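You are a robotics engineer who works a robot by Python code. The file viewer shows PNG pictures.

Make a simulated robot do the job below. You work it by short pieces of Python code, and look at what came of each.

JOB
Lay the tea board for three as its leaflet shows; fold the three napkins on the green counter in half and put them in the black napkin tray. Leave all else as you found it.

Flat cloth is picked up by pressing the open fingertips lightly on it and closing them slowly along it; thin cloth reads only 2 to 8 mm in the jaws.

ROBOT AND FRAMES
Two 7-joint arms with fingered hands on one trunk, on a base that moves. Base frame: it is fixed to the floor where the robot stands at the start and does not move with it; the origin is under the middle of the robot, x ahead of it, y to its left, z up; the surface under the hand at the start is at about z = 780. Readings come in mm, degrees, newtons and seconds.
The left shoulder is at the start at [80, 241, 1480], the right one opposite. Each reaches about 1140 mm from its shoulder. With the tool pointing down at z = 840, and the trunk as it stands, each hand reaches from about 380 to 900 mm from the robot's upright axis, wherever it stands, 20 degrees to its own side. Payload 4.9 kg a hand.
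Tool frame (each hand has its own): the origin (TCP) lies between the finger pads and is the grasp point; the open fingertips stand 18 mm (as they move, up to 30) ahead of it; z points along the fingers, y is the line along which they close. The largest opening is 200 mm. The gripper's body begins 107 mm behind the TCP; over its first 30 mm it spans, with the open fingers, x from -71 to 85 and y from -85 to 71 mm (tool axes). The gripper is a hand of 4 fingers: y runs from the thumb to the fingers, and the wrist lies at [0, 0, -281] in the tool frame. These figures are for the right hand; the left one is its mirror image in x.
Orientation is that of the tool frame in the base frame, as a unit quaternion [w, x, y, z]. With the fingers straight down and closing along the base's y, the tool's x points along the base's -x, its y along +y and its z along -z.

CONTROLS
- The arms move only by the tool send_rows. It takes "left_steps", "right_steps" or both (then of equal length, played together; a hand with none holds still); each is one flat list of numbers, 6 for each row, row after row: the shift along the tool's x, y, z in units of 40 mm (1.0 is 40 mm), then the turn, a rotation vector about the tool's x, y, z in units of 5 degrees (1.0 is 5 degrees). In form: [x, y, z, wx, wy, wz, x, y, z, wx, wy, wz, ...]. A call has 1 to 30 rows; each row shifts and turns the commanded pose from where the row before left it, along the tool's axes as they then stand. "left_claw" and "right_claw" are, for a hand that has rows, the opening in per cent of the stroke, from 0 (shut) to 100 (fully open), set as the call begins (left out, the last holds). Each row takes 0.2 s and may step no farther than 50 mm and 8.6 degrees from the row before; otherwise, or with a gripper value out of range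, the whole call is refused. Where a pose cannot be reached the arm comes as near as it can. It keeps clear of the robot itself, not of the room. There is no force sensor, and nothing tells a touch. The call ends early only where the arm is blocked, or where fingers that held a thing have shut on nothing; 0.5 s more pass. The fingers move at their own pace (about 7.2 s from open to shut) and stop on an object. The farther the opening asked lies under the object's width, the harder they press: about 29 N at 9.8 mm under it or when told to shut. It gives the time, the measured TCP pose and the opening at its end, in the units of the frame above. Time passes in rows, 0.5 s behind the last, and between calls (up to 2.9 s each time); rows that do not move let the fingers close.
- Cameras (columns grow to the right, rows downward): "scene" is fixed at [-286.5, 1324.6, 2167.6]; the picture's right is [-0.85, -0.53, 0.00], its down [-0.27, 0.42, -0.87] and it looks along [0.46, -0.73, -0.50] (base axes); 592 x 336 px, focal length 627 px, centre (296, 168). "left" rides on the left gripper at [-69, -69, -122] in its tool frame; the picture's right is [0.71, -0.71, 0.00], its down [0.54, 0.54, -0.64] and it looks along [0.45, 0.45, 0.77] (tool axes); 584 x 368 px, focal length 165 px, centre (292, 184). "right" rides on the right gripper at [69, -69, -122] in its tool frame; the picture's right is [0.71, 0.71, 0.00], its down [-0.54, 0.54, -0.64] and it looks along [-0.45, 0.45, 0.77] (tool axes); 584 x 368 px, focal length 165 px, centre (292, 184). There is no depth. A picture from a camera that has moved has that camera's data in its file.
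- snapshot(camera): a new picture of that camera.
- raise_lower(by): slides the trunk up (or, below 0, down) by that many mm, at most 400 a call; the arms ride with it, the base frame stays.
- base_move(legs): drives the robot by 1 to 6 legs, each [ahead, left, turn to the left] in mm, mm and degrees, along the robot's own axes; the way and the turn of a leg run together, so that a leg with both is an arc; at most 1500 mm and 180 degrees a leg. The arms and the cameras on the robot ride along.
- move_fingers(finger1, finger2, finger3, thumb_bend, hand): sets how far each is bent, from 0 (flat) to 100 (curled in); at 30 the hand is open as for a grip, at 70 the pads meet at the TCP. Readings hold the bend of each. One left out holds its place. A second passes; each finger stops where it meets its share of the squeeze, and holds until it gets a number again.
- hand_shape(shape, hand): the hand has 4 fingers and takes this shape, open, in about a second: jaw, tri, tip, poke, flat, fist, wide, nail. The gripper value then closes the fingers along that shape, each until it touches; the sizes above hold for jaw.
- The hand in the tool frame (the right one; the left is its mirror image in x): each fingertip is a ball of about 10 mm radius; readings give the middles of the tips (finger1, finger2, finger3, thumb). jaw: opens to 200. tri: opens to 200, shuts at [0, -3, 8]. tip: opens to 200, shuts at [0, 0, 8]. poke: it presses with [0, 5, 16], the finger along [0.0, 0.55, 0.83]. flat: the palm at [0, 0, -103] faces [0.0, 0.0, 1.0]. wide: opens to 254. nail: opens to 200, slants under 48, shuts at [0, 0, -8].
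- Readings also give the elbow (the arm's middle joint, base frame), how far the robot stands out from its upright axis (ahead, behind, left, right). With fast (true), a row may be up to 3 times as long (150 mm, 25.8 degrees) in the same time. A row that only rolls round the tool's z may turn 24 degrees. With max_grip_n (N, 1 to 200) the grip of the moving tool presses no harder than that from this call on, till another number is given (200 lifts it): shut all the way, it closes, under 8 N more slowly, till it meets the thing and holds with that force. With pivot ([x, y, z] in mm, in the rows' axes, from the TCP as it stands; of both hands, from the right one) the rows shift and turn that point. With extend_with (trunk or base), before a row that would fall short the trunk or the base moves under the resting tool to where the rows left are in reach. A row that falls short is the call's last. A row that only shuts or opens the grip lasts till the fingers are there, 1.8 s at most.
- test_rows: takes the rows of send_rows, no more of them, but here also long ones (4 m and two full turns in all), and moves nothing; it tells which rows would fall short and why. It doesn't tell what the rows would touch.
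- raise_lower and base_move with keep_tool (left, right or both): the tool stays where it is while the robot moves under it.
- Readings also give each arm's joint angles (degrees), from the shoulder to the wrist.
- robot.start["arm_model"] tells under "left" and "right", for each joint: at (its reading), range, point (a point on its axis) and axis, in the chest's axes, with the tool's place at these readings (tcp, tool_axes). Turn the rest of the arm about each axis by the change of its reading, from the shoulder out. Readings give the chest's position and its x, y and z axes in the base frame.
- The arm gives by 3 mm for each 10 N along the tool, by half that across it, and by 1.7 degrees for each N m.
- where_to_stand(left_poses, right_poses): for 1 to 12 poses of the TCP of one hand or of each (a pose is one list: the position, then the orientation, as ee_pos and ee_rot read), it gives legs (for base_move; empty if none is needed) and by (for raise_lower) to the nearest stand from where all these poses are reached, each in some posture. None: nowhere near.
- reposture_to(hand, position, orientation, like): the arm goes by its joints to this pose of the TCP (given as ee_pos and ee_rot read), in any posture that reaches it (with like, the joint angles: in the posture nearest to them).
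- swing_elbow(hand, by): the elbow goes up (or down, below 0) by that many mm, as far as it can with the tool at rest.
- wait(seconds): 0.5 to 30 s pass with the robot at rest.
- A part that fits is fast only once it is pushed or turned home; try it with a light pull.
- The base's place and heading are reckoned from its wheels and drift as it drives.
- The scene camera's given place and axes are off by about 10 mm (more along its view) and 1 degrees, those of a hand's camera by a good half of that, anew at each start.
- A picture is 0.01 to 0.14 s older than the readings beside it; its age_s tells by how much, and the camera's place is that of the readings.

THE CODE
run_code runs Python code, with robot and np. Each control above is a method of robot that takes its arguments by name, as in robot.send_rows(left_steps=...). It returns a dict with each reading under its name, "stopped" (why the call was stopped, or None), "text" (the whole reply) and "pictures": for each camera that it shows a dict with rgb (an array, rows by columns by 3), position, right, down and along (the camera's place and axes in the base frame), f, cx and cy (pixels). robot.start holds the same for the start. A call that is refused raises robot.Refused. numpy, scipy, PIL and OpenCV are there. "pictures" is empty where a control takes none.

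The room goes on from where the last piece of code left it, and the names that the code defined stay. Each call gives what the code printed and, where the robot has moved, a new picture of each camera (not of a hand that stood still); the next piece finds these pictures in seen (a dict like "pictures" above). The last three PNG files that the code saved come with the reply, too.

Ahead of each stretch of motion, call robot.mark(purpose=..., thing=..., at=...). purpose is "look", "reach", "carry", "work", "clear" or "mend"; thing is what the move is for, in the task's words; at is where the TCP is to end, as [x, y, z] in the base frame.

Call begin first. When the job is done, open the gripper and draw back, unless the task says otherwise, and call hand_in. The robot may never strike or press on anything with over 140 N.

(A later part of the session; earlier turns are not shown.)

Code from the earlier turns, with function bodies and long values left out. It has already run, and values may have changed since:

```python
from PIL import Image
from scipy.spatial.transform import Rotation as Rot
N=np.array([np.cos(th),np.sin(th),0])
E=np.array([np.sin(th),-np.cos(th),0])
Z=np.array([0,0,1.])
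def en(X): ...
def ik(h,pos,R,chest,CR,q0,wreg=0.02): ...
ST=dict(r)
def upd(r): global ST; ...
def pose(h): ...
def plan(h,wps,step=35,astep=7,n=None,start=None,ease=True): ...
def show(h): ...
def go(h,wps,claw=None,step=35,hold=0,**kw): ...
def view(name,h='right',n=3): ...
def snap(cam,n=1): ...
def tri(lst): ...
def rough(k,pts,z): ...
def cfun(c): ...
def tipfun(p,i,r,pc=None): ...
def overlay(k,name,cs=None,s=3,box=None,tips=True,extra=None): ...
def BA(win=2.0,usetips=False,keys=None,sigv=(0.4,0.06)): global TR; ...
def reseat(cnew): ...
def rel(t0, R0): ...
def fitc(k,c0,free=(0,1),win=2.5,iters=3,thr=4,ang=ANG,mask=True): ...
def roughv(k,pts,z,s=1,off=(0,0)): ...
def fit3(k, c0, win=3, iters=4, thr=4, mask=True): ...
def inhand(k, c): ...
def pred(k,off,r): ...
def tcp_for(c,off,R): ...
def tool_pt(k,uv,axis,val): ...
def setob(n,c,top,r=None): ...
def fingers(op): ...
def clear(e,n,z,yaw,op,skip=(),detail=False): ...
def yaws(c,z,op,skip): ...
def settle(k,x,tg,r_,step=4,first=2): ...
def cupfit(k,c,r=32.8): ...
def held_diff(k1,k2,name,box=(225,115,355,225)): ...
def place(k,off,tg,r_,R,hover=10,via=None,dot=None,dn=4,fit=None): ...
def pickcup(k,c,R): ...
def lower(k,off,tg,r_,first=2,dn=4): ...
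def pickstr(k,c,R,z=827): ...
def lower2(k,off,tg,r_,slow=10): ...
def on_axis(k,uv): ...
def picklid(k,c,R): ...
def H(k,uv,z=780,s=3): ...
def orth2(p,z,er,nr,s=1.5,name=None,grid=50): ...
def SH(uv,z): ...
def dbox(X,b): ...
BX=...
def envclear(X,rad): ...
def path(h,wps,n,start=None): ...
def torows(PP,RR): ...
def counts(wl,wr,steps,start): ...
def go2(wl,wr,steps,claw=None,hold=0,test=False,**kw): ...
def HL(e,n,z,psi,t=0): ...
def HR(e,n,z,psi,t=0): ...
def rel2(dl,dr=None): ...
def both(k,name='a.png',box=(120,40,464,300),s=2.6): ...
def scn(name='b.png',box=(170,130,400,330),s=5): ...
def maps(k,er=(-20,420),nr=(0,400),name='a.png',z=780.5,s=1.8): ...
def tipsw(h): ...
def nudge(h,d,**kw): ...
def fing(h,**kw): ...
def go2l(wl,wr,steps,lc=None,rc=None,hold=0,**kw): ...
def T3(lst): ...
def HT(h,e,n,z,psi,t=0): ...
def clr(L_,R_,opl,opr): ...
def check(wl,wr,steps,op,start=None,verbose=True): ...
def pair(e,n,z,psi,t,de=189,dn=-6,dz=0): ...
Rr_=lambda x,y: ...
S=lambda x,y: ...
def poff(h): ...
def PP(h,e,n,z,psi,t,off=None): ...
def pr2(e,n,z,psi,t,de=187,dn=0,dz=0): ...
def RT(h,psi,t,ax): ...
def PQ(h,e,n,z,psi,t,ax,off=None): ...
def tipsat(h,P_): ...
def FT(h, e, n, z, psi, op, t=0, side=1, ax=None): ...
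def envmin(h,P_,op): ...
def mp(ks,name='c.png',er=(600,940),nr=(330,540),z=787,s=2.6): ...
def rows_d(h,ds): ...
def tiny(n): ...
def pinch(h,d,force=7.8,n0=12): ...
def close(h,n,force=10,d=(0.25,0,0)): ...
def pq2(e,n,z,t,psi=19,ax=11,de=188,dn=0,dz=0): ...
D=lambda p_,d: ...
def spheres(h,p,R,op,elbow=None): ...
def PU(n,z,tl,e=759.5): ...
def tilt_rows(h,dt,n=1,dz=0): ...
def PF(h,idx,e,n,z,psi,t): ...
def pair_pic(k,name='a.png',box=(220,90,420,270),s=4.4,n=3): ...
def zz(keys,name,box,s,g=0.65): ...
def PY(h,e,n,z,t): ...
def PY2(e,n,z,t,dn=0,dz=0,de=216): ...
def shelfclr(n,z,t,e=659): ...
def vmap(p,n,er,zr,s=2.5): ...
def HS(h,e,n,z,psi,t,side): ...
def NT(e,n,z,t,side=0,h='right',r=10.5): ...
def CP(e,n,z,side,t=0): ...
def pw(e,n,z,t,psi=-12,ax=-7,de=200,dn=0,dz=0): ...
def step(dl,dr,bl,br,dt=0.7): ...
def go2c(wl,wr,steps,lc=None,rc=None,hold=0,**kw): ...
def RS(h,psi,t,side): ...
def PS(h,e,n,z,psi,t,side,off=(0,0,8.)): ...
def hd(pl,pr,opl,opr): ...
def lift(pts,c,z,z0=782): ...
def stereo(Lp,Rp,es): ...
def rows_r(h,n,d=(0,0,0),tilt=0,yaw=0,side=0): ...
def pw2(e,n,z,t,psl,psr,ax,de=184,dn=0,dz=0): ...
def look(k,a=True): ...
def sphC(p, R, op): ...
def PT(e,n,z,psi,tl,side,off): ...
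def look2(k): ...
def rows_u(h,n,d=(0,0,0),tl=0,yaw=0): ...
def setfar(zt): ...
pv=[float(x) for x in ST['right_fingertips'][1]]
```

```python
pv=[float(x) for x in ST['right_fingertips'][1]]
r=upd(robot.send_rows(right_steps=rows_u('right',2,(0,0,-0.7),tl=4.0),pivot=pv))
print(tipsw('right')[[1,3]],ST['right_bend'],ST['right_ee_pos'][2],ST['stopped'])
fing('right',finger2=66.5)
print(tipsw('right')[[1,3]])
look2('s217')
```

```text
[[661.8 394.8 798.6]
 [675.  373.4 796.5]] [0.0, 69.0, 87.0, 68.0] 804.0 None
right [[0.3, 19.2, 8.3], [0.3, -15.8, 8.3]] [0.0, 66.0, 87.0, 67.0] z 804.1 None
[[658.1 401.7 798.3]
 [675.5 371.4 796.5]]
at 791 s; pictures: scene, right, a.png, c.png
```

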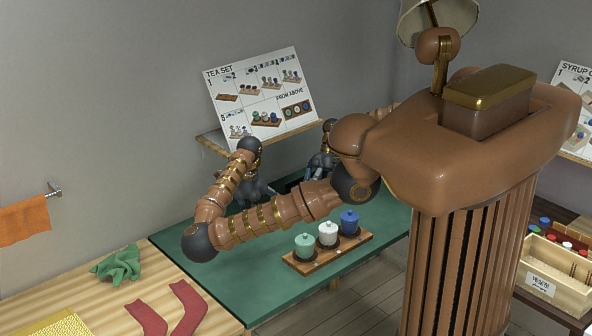

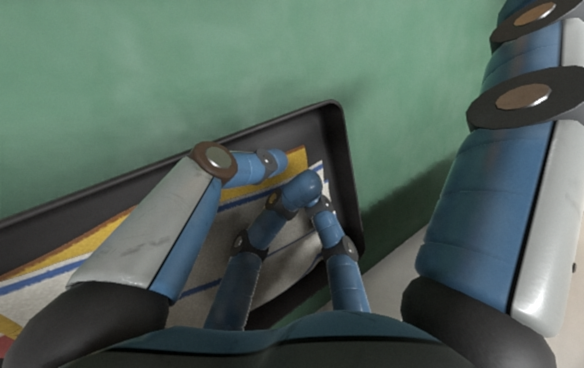

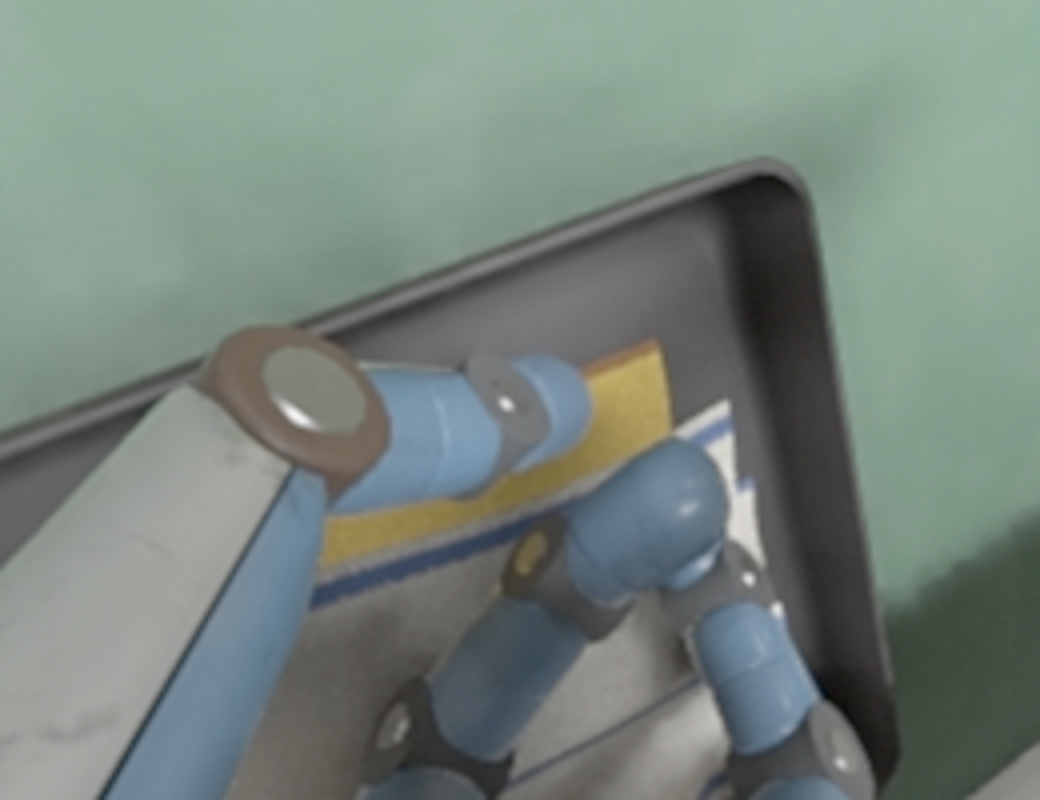

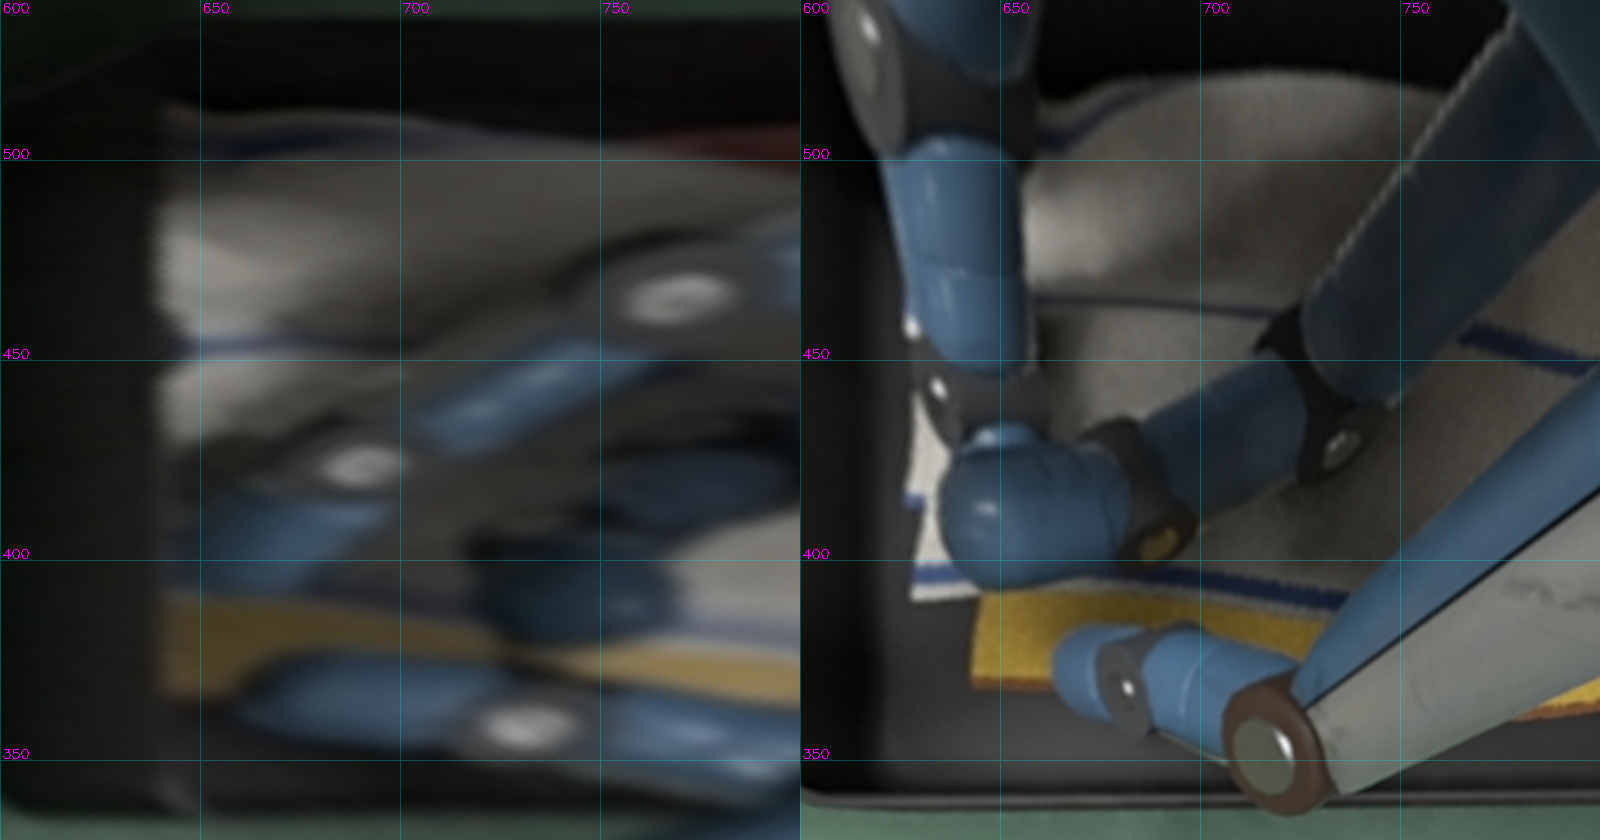

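```python
fing('right',finger2=63.8)
print(tipsw('right')[[1,3]])
look2('s218')
```

```text
right [[0.9, 27.2, 8.2], [-0.4, -9.2, 4.9]] [0.0, 63.0, 87.0, 67.0] z 802.4 None
[[653.9 408.2 797.4]
 [674.5 378.  797.6]]
at 792 s; pictures: scene, a.png, c.png
```

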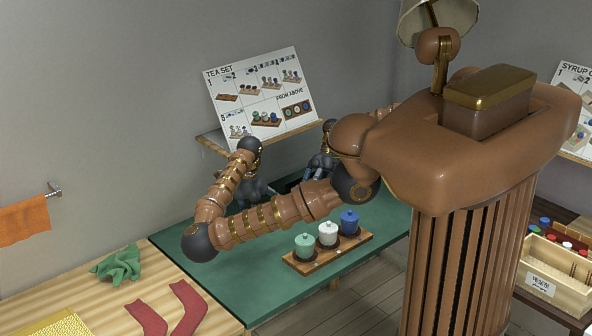

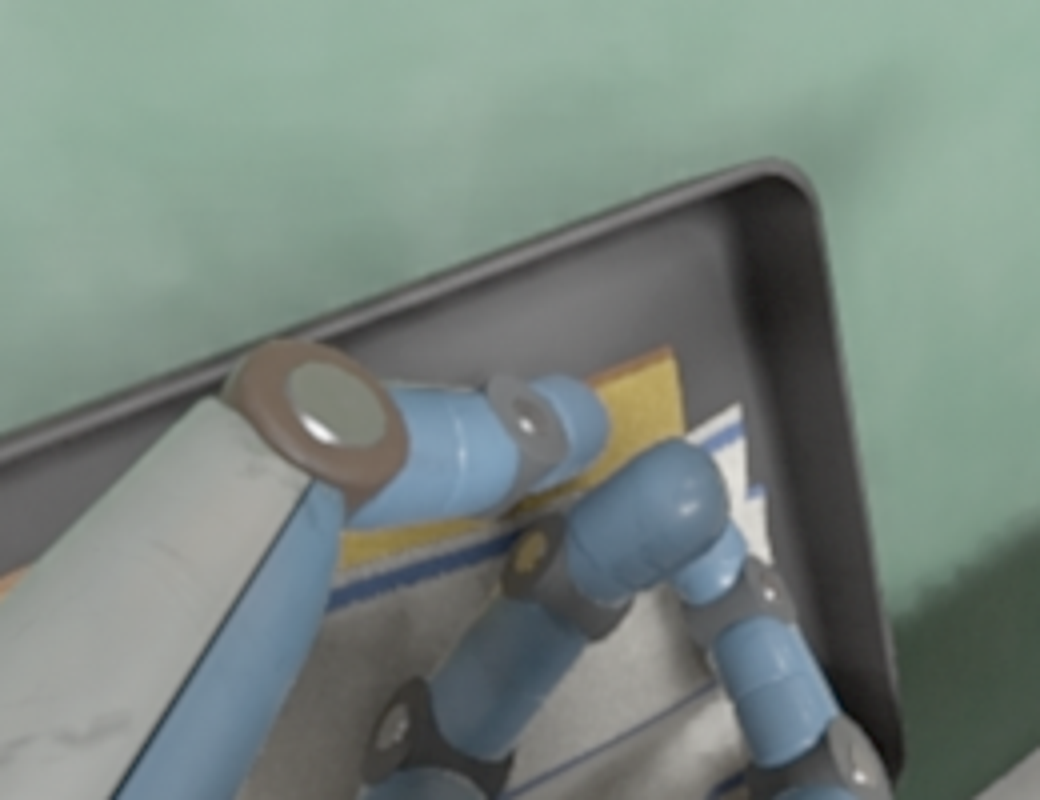

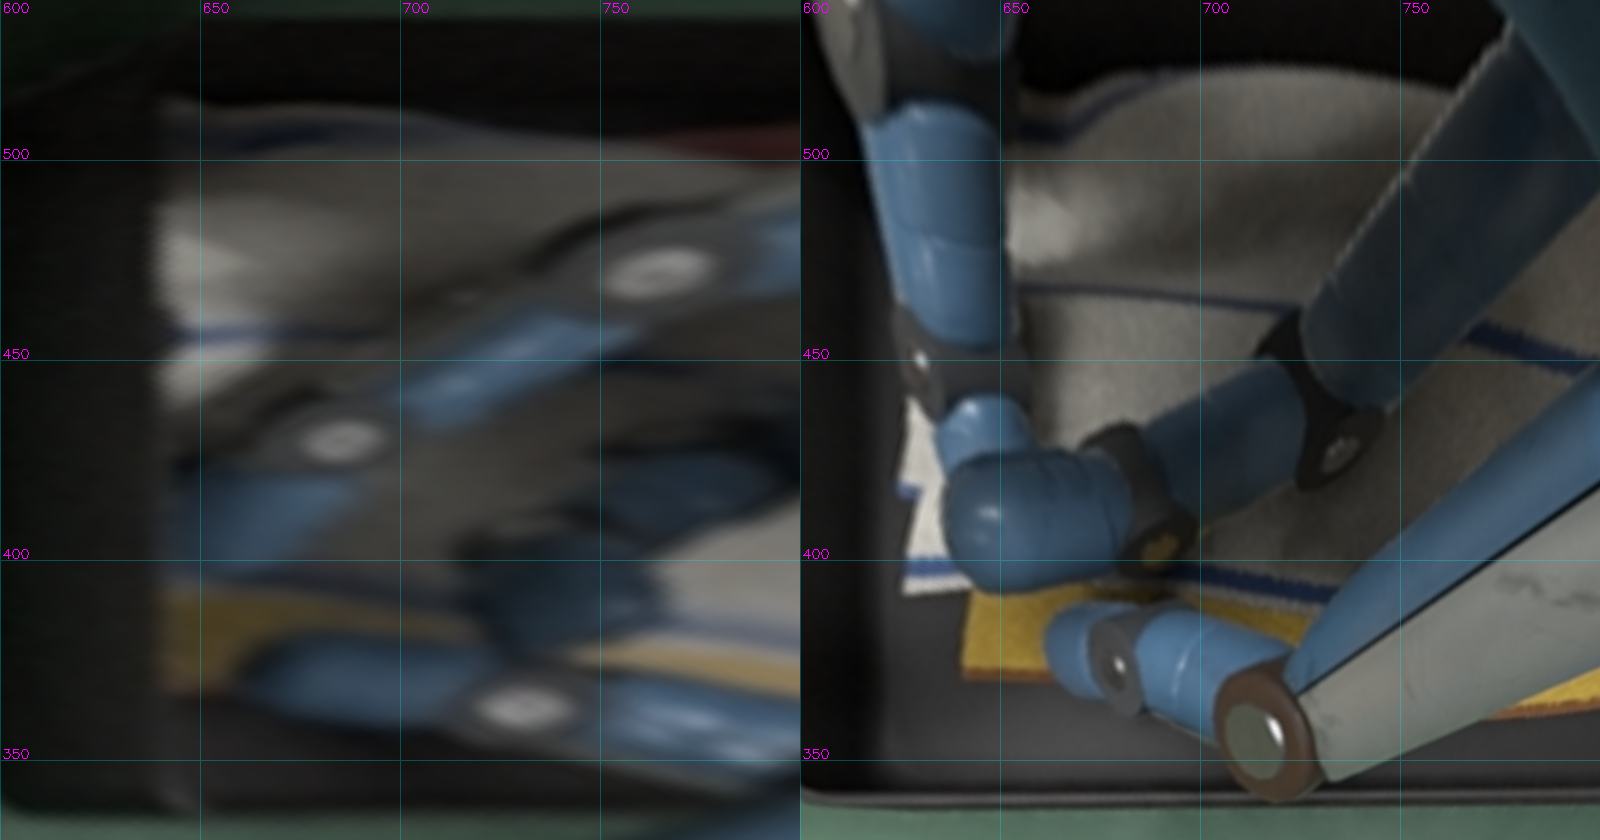

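```python
p0,R0=pose('right')
wps=[(p0+Z*14,R0,7),(p0+Z*45+E*8,R0,20),(*PS('right',765,410,880,8,0,16),35),(*PS('right',830,365,935,-5,8,0),35)]
rows=plan('right',wps)
p,R=p0.copy(),R0.copy()
ch=np.array(ST['chest position']); CRr=np.array(ST['chest axes']).T; q=np.array(ST['right_joint angles'])
for i in range(len(rows)//6):
    r_=np.array(rows[6*i:6*i+6]); p=p+R@r_[:3]*40; R=R@Rot.from_rotvec(np.radians(r_[3:]*5)).as_matrix()
    q,err,el=ik('right',p,R,ch,CRr,q)
    d=envclear(*sphC(p,R,30)); d2=envclear(*spheres('right',p,R,60,el))
    print(i,en(p),round(float(err),1),{k:round(float(v)) for k,v in d.items() if v<40},{k:round(float(v)) for k,v in d2.items() if v<40})
print(robot.test_rows(right_steps=rows)['text'][:400])
print(BX)
```

```text
0 [672.1 386.9 809.3] 0.0 {'shelf': 39, 'trN': 0, 'trL': 27} {'shelf': 37, 'trN': -9, 'trL': 20}
1 [672.1 386.9 816.2] 0.0 {'shelf': 35, 'trN': 4, 'trL': 27} {'shelf': 33, 'trN': -5, 'trL': 20}
2 [676.8 386.9 834.9] 0.0 {'shelf': 30, 'trN': 17, 'trL': 37} {'shelf': 30, 'trN': 8, 'trL': 30}
3 [687.5 388.9 850.8] 0.0 {'shelf': 28, 'trN': 30} {'shelf': 28, 'trN': 24}
4 [709.  394.7 860.8] 0.0 {'shelf': 28} {'shelf': 28, 'trN': 35}
5 [730.5 400.5 870.7] 0.0 {'shelf': 31} {'shelf': 31}
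6 [752.  406.2 880.7] 0.0 {'shelf': 33} {'shelf': 33, 'trR': 33}
7 [772.8 406.2 892.6] 0.0 {'shelf': 25} {'shelf': 25}
8 [791.8 392.1 909.4] 0.0 {'shelf': 22} {'shelf': 22}
9 [810.9 378.  926.2] 0.0 {'shelf': 24} {'shelf': 24}
10 [829.9 363.9 942.9] 0.0 {'shelf': 37} {'shelf': 37}
every row is in reach
right fingertips at the last pose, as now bent (base frame): [[773.0, -579.0, 955.0], [748.0, -725.0, 938.0], [725.0, -697.0, 968.0], [713.0, -712.0, 936.0]]
{'shelf': (265, 745, 414, 640, 1090, 1400), 'brL': (285, 305, 520, 640, 1010, 1095), 'brR': (700, 725, 520, 640, 1010, 1095), 'board': (303, 644, 58, 186, 700, 798), 'trN': (611, 921, 336, 343, 700, 809), 'trF': (611, 921, 519, 527, 700, 809), 'trL': (611, 618, 336, 527, 700, 809), 'trR': (913, 921, 336, 527, 700, 809), 'wall': (-500, 1500, 622, 700, 700, 2000), 'sock': (-160, -10, 50, 335, 700, 792)}
at 792 s; pictures: scene
```

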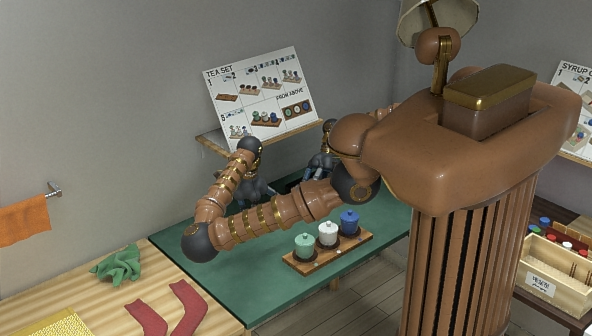

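```python
wps=[(p0+Z*14,R0,7),(p0+Z*45+E*8,R0,20),(*PS('right',768,405,882,8,0,16),35),(*PS('right',815,372,925,-2,6,3),35)]
robot.mark(purpose='clear',thing='white napkin',at=[float(x) for x in wps[-1][0]])
go('right',wps)
print(tipsw('right'))
view('s219R',n=5); view('s219L','left',n=6)
zz(['s219R'],'a.png',(0,0,584,368),2.5,0.65)
mp(['s219L','s219R'],'c.png',er=(590,940),nr=(320,550),z=790,s=2.5)
```

```text
right t 794.6 enz [816.  371.  932.8] yaw -91.6 zaxis [-0.049, 0.11, -0.993] open 133.4 q [56.7, 100.5, -118.1, 99.0, 94.7, -54.0, 41.2] stopped None
[[670.5 373.7 952.7]
 [816.2 398.1 928.1]
 [798.2 368.9 959.4]
 [814.9 356.9 922.4]]
at 795 s; pictures: scene, right, a.png, c.png
```

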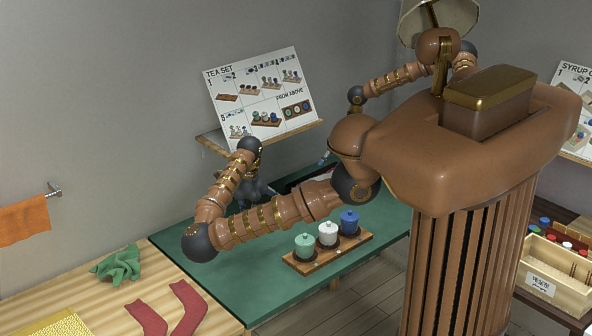

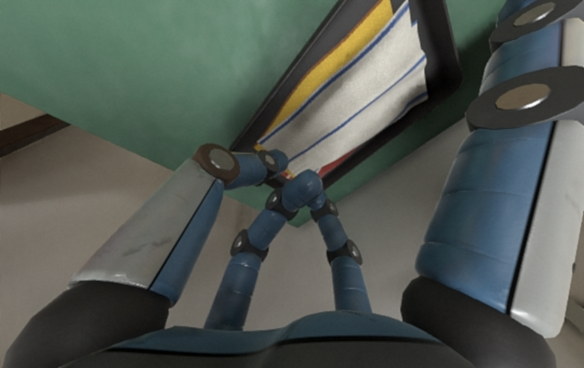

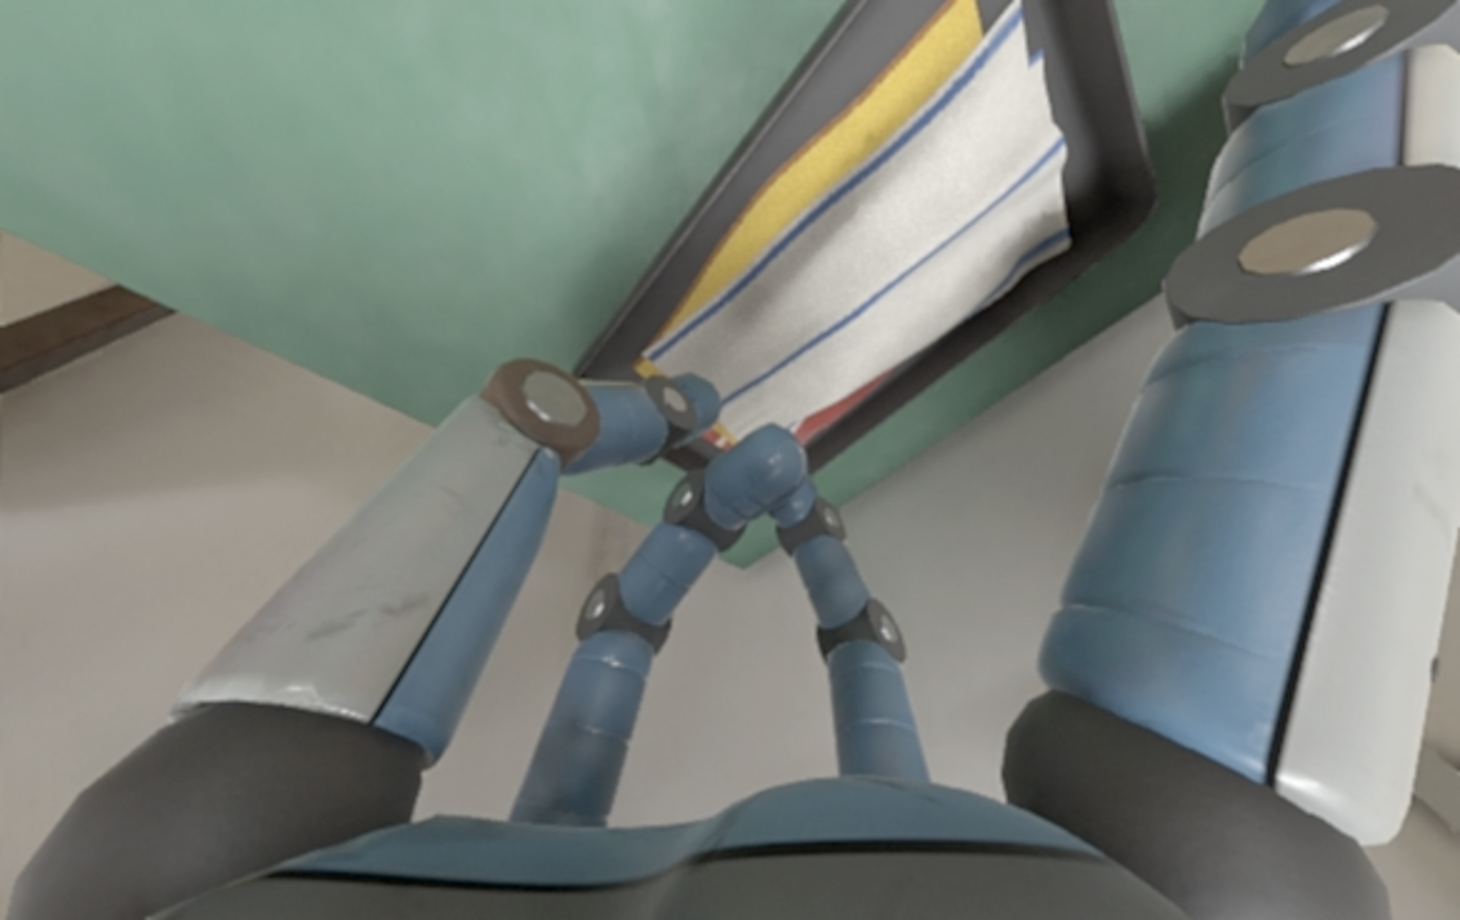

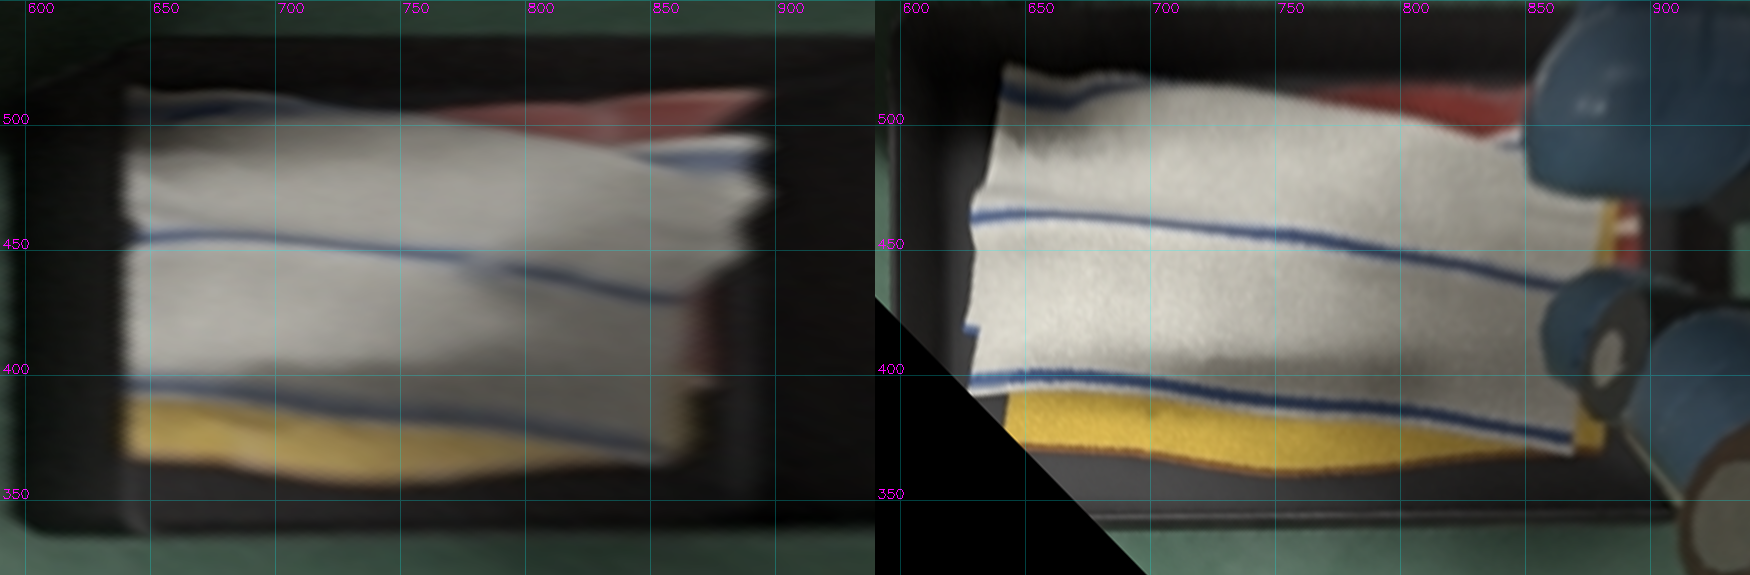

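```python
zz(['s219R'],'a.png',(220,90,360,210),8,0.65)
show('left'); show('right')
pl,Rl=pose('left'); pr,Rr=pose('right')
wl=[(pl-N*50+Z*50-E*15,Rl)]; wr=[(pr-N*80+Z*65+E*25,Rr)]
T=check(wl,wr,[12],(200,200))
```

```text
left t 794.6 enz [229.9 278.3 958.3] yaw 78.1 zaxis [0.011, 0.136, -0.991] open 16.4 q [54.4, 64.9, -88.9, 120.0, 61.5, -98.6, -130.7] stopped None
right t 794.6 enz [816.  371.  932.8] yaw -91.6 zaxis [-0.049, 0.11, -0.993] open 133.4 q [56.7, 100.5, -118.1, 99.0, 94.7, -54.0, 41.2] stopped None
rows [9] {} hands [305, 308, 311, 314, 317, 320, 323, 326, 329, 333] {'left': [57.0, 67.0, -86.0, 129.0, 67.0, -104.0, -126.0], 'right': [68.0, 108.0, -115.0, 112.0, 97.0, -54.0, 42.0]}
at 795 s; pictures: a.png
```

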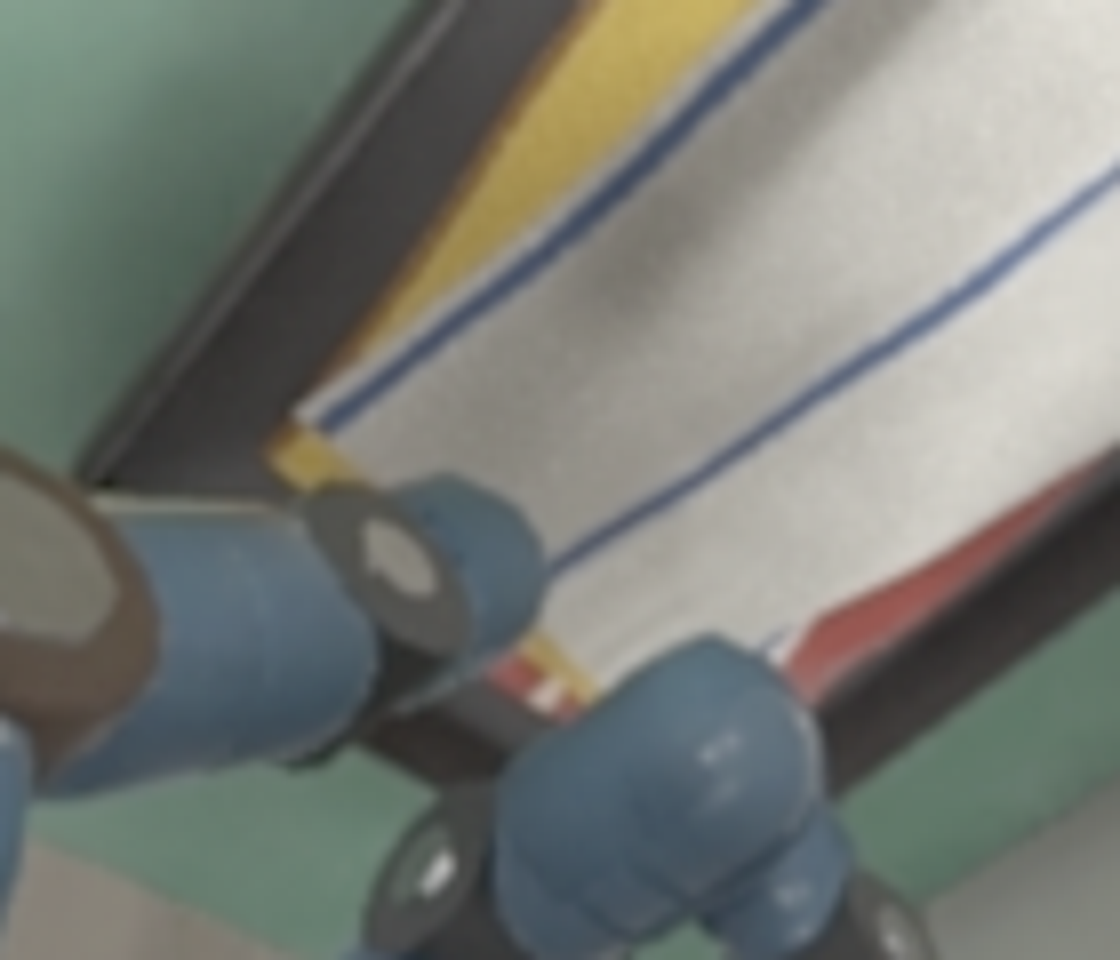

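```python
robot.mark(purpose='clear',thing='napkins in the black napkin tray',at=[float(x) for x in wr[0][0]])
go2c(wl,wr,[12],lc=60,rc=60)
view('s220R',n=5); view('s220L','left',n=6)
sc=snap('scene',6)
Image.fromarray(sc['rgb'][110:300,170:440]).resize((1350,950),Image.BICUBIC).save('b.png')
zz(['s220L','s220R'],'a.png',(0,0,584,368),1.6,0.65)
mp(['s220L','s220R'],'c.png',er=(590,940),nr=(320,550),z=790,s=2.5)
print(ST['left_opening'],ST['right_opening'],ST['left_bend'],ST['right_bend'])
```

```text
left t 796.9 enz [ 214.9  228.3 1008.7] yaw 78.1 zaxis [0.013, 0.137, -0.99] open 119.7 q [58.7, 73.6, -90.0, 129.4, 69.8, -96.6, -123.9] stopped None
right t 796.9 enz [840.3 290.7 997.9] yaw -91.5 zaxis [-0.048, 0.108, -0.993] open 119.3 q [67.6, 108.3, -114.5, 113.2, 96.4, -54.2, 42.6] stopped None
119.7 119.3 [0.0, 46.0, 0.0, 46.0] [0.0, 46.0, 0.0, 46.0]
at 797 s; pictures: scene, right, left, b.png, a.png, c.png
```

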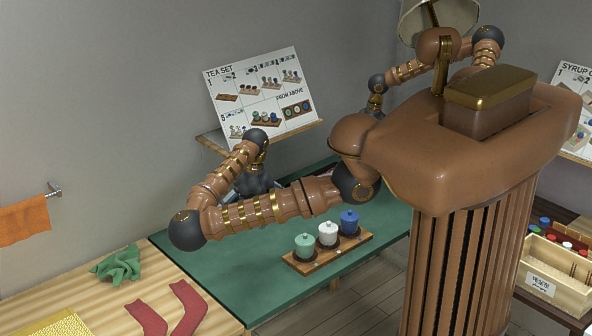

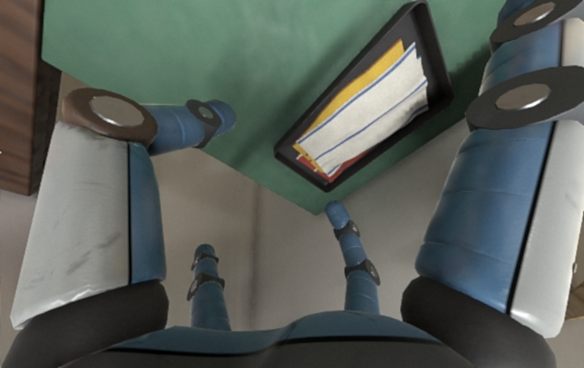

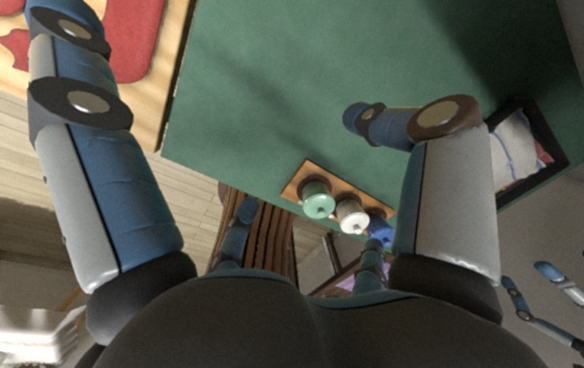

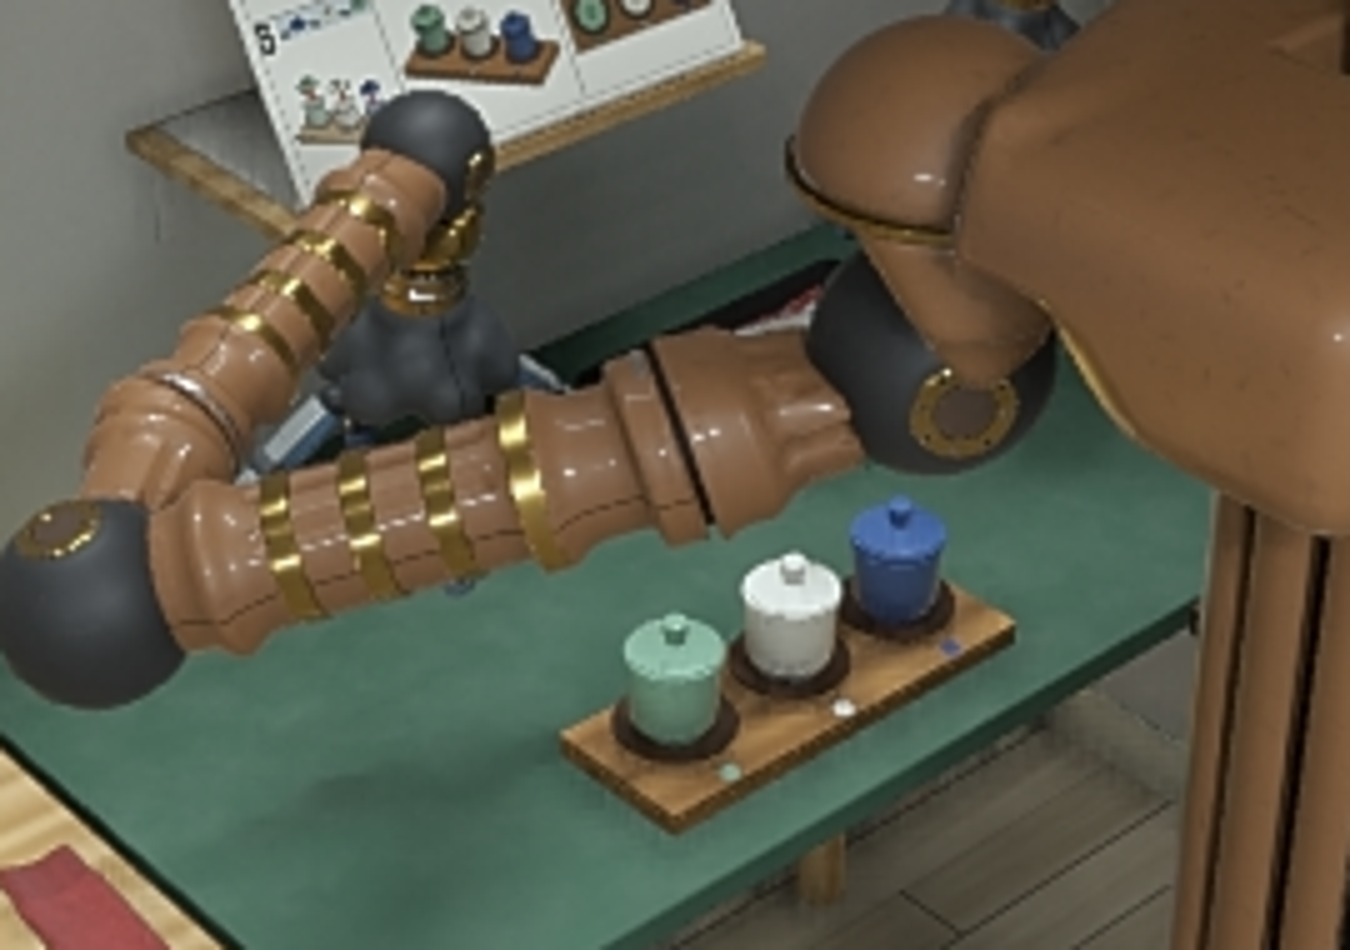

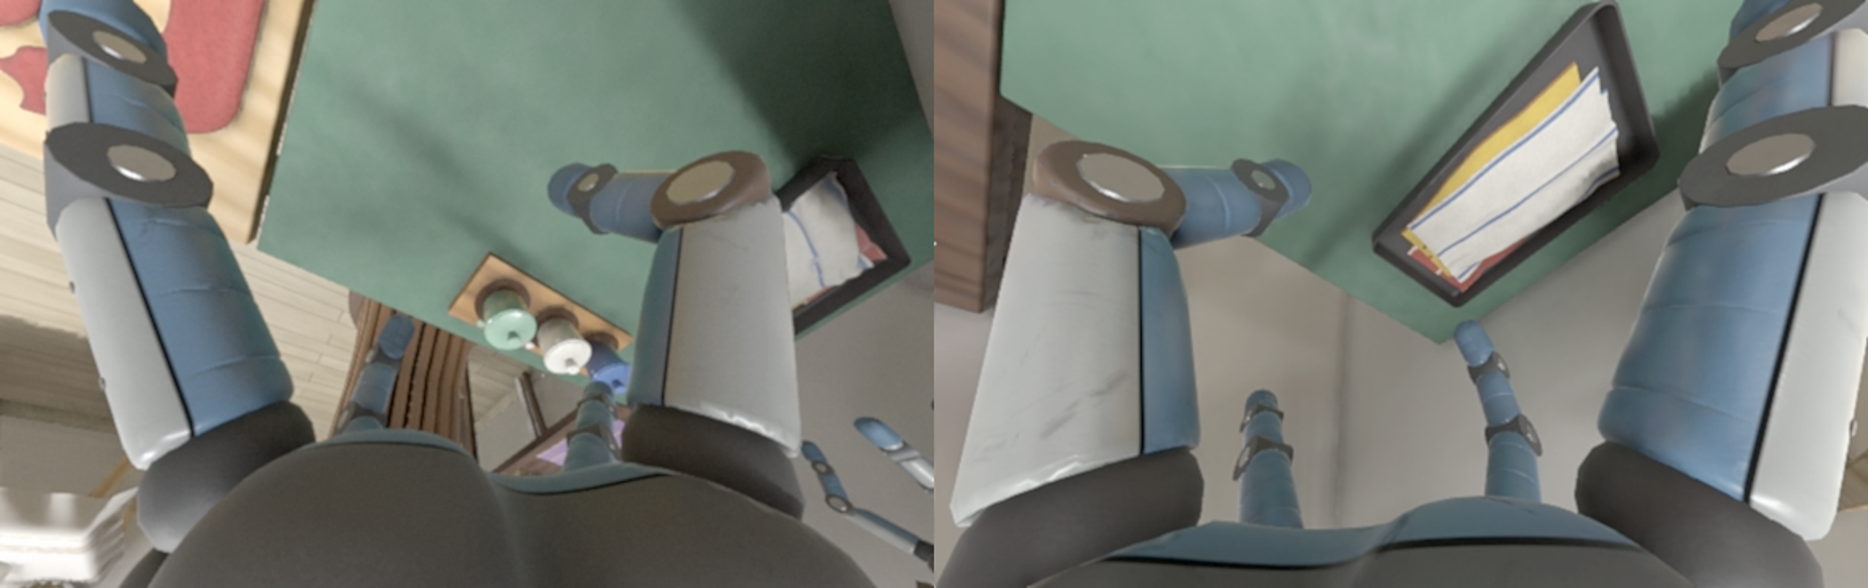

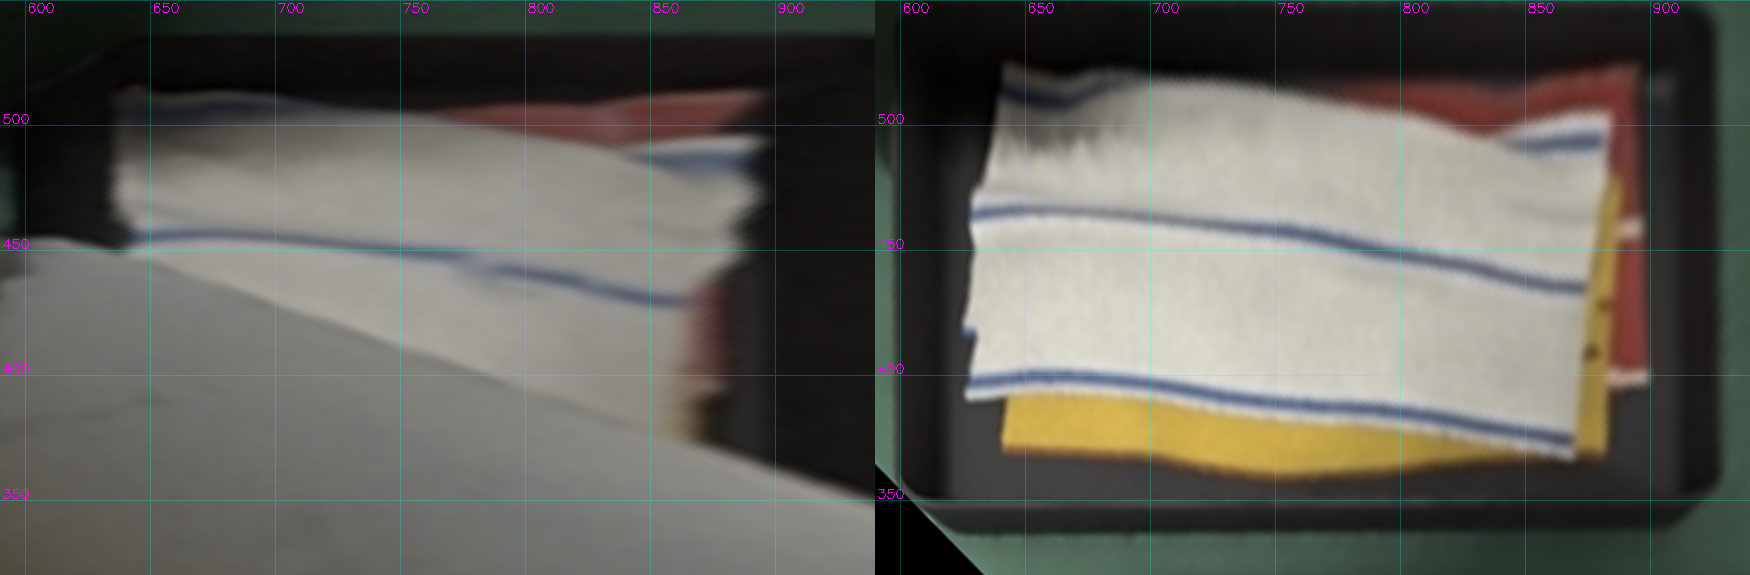

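```python
view('s221R',n=12)
zz(['s221R'],'a.png',(265,0,465,200),5,0.7)
mp(['s221R'],'c.png',er=(820,930),nr=(340,540),z=790,s=5)
```

```text
at 797 s; pictures: a.png, c.png
```

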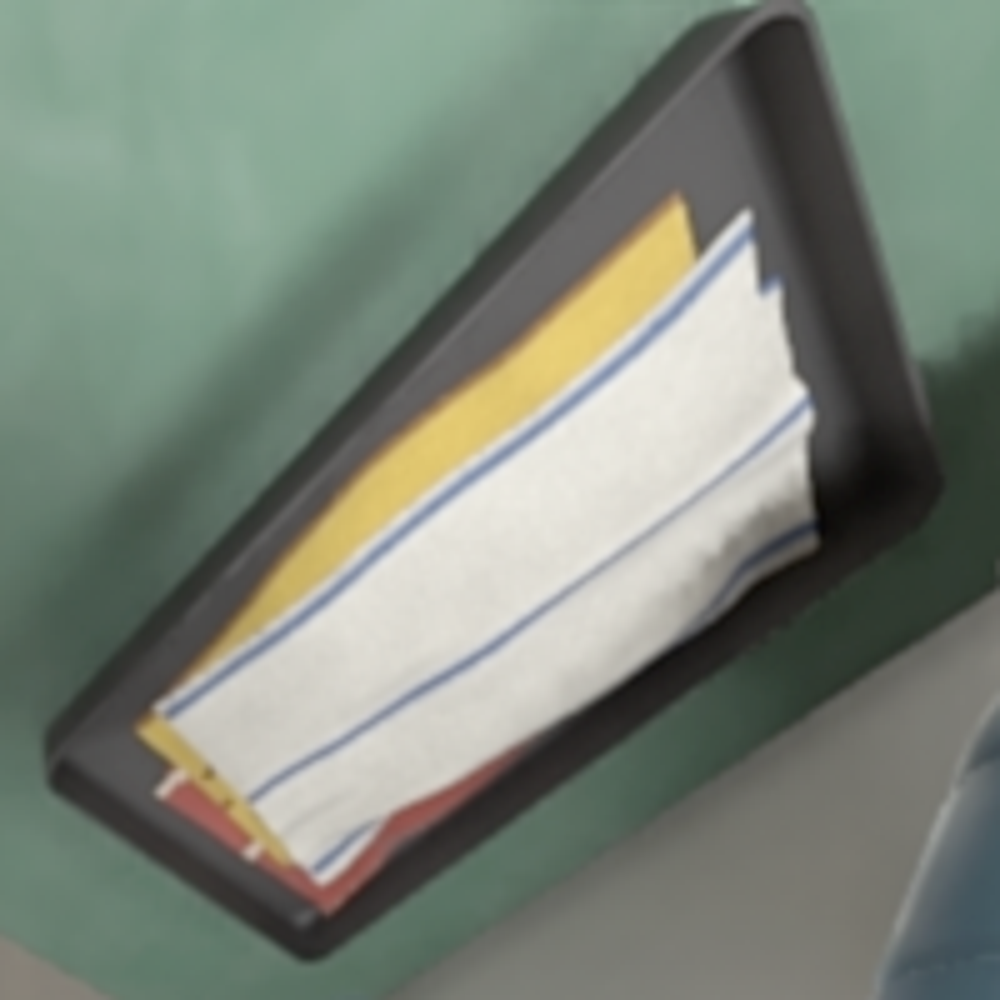

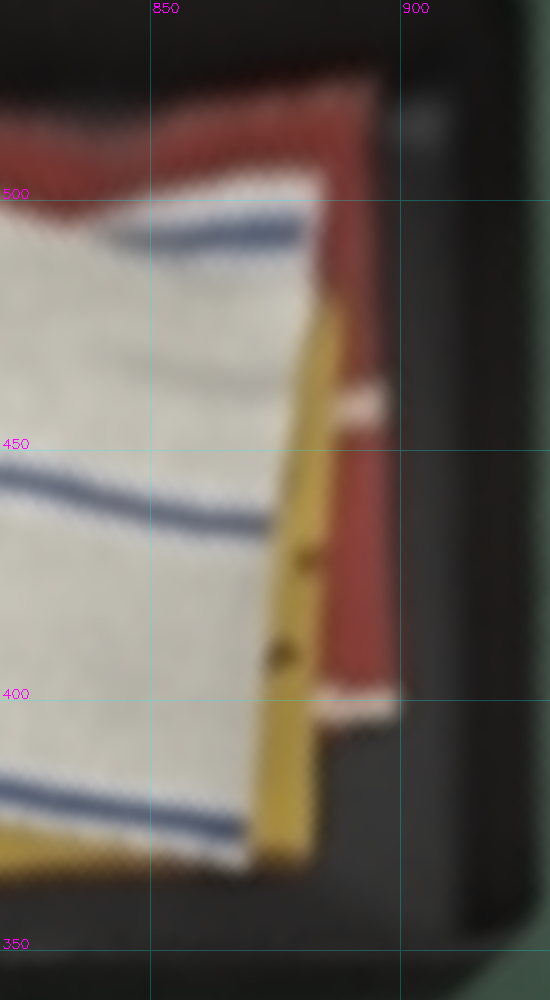

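Request:
hand_in()

```text
Handed in.
```

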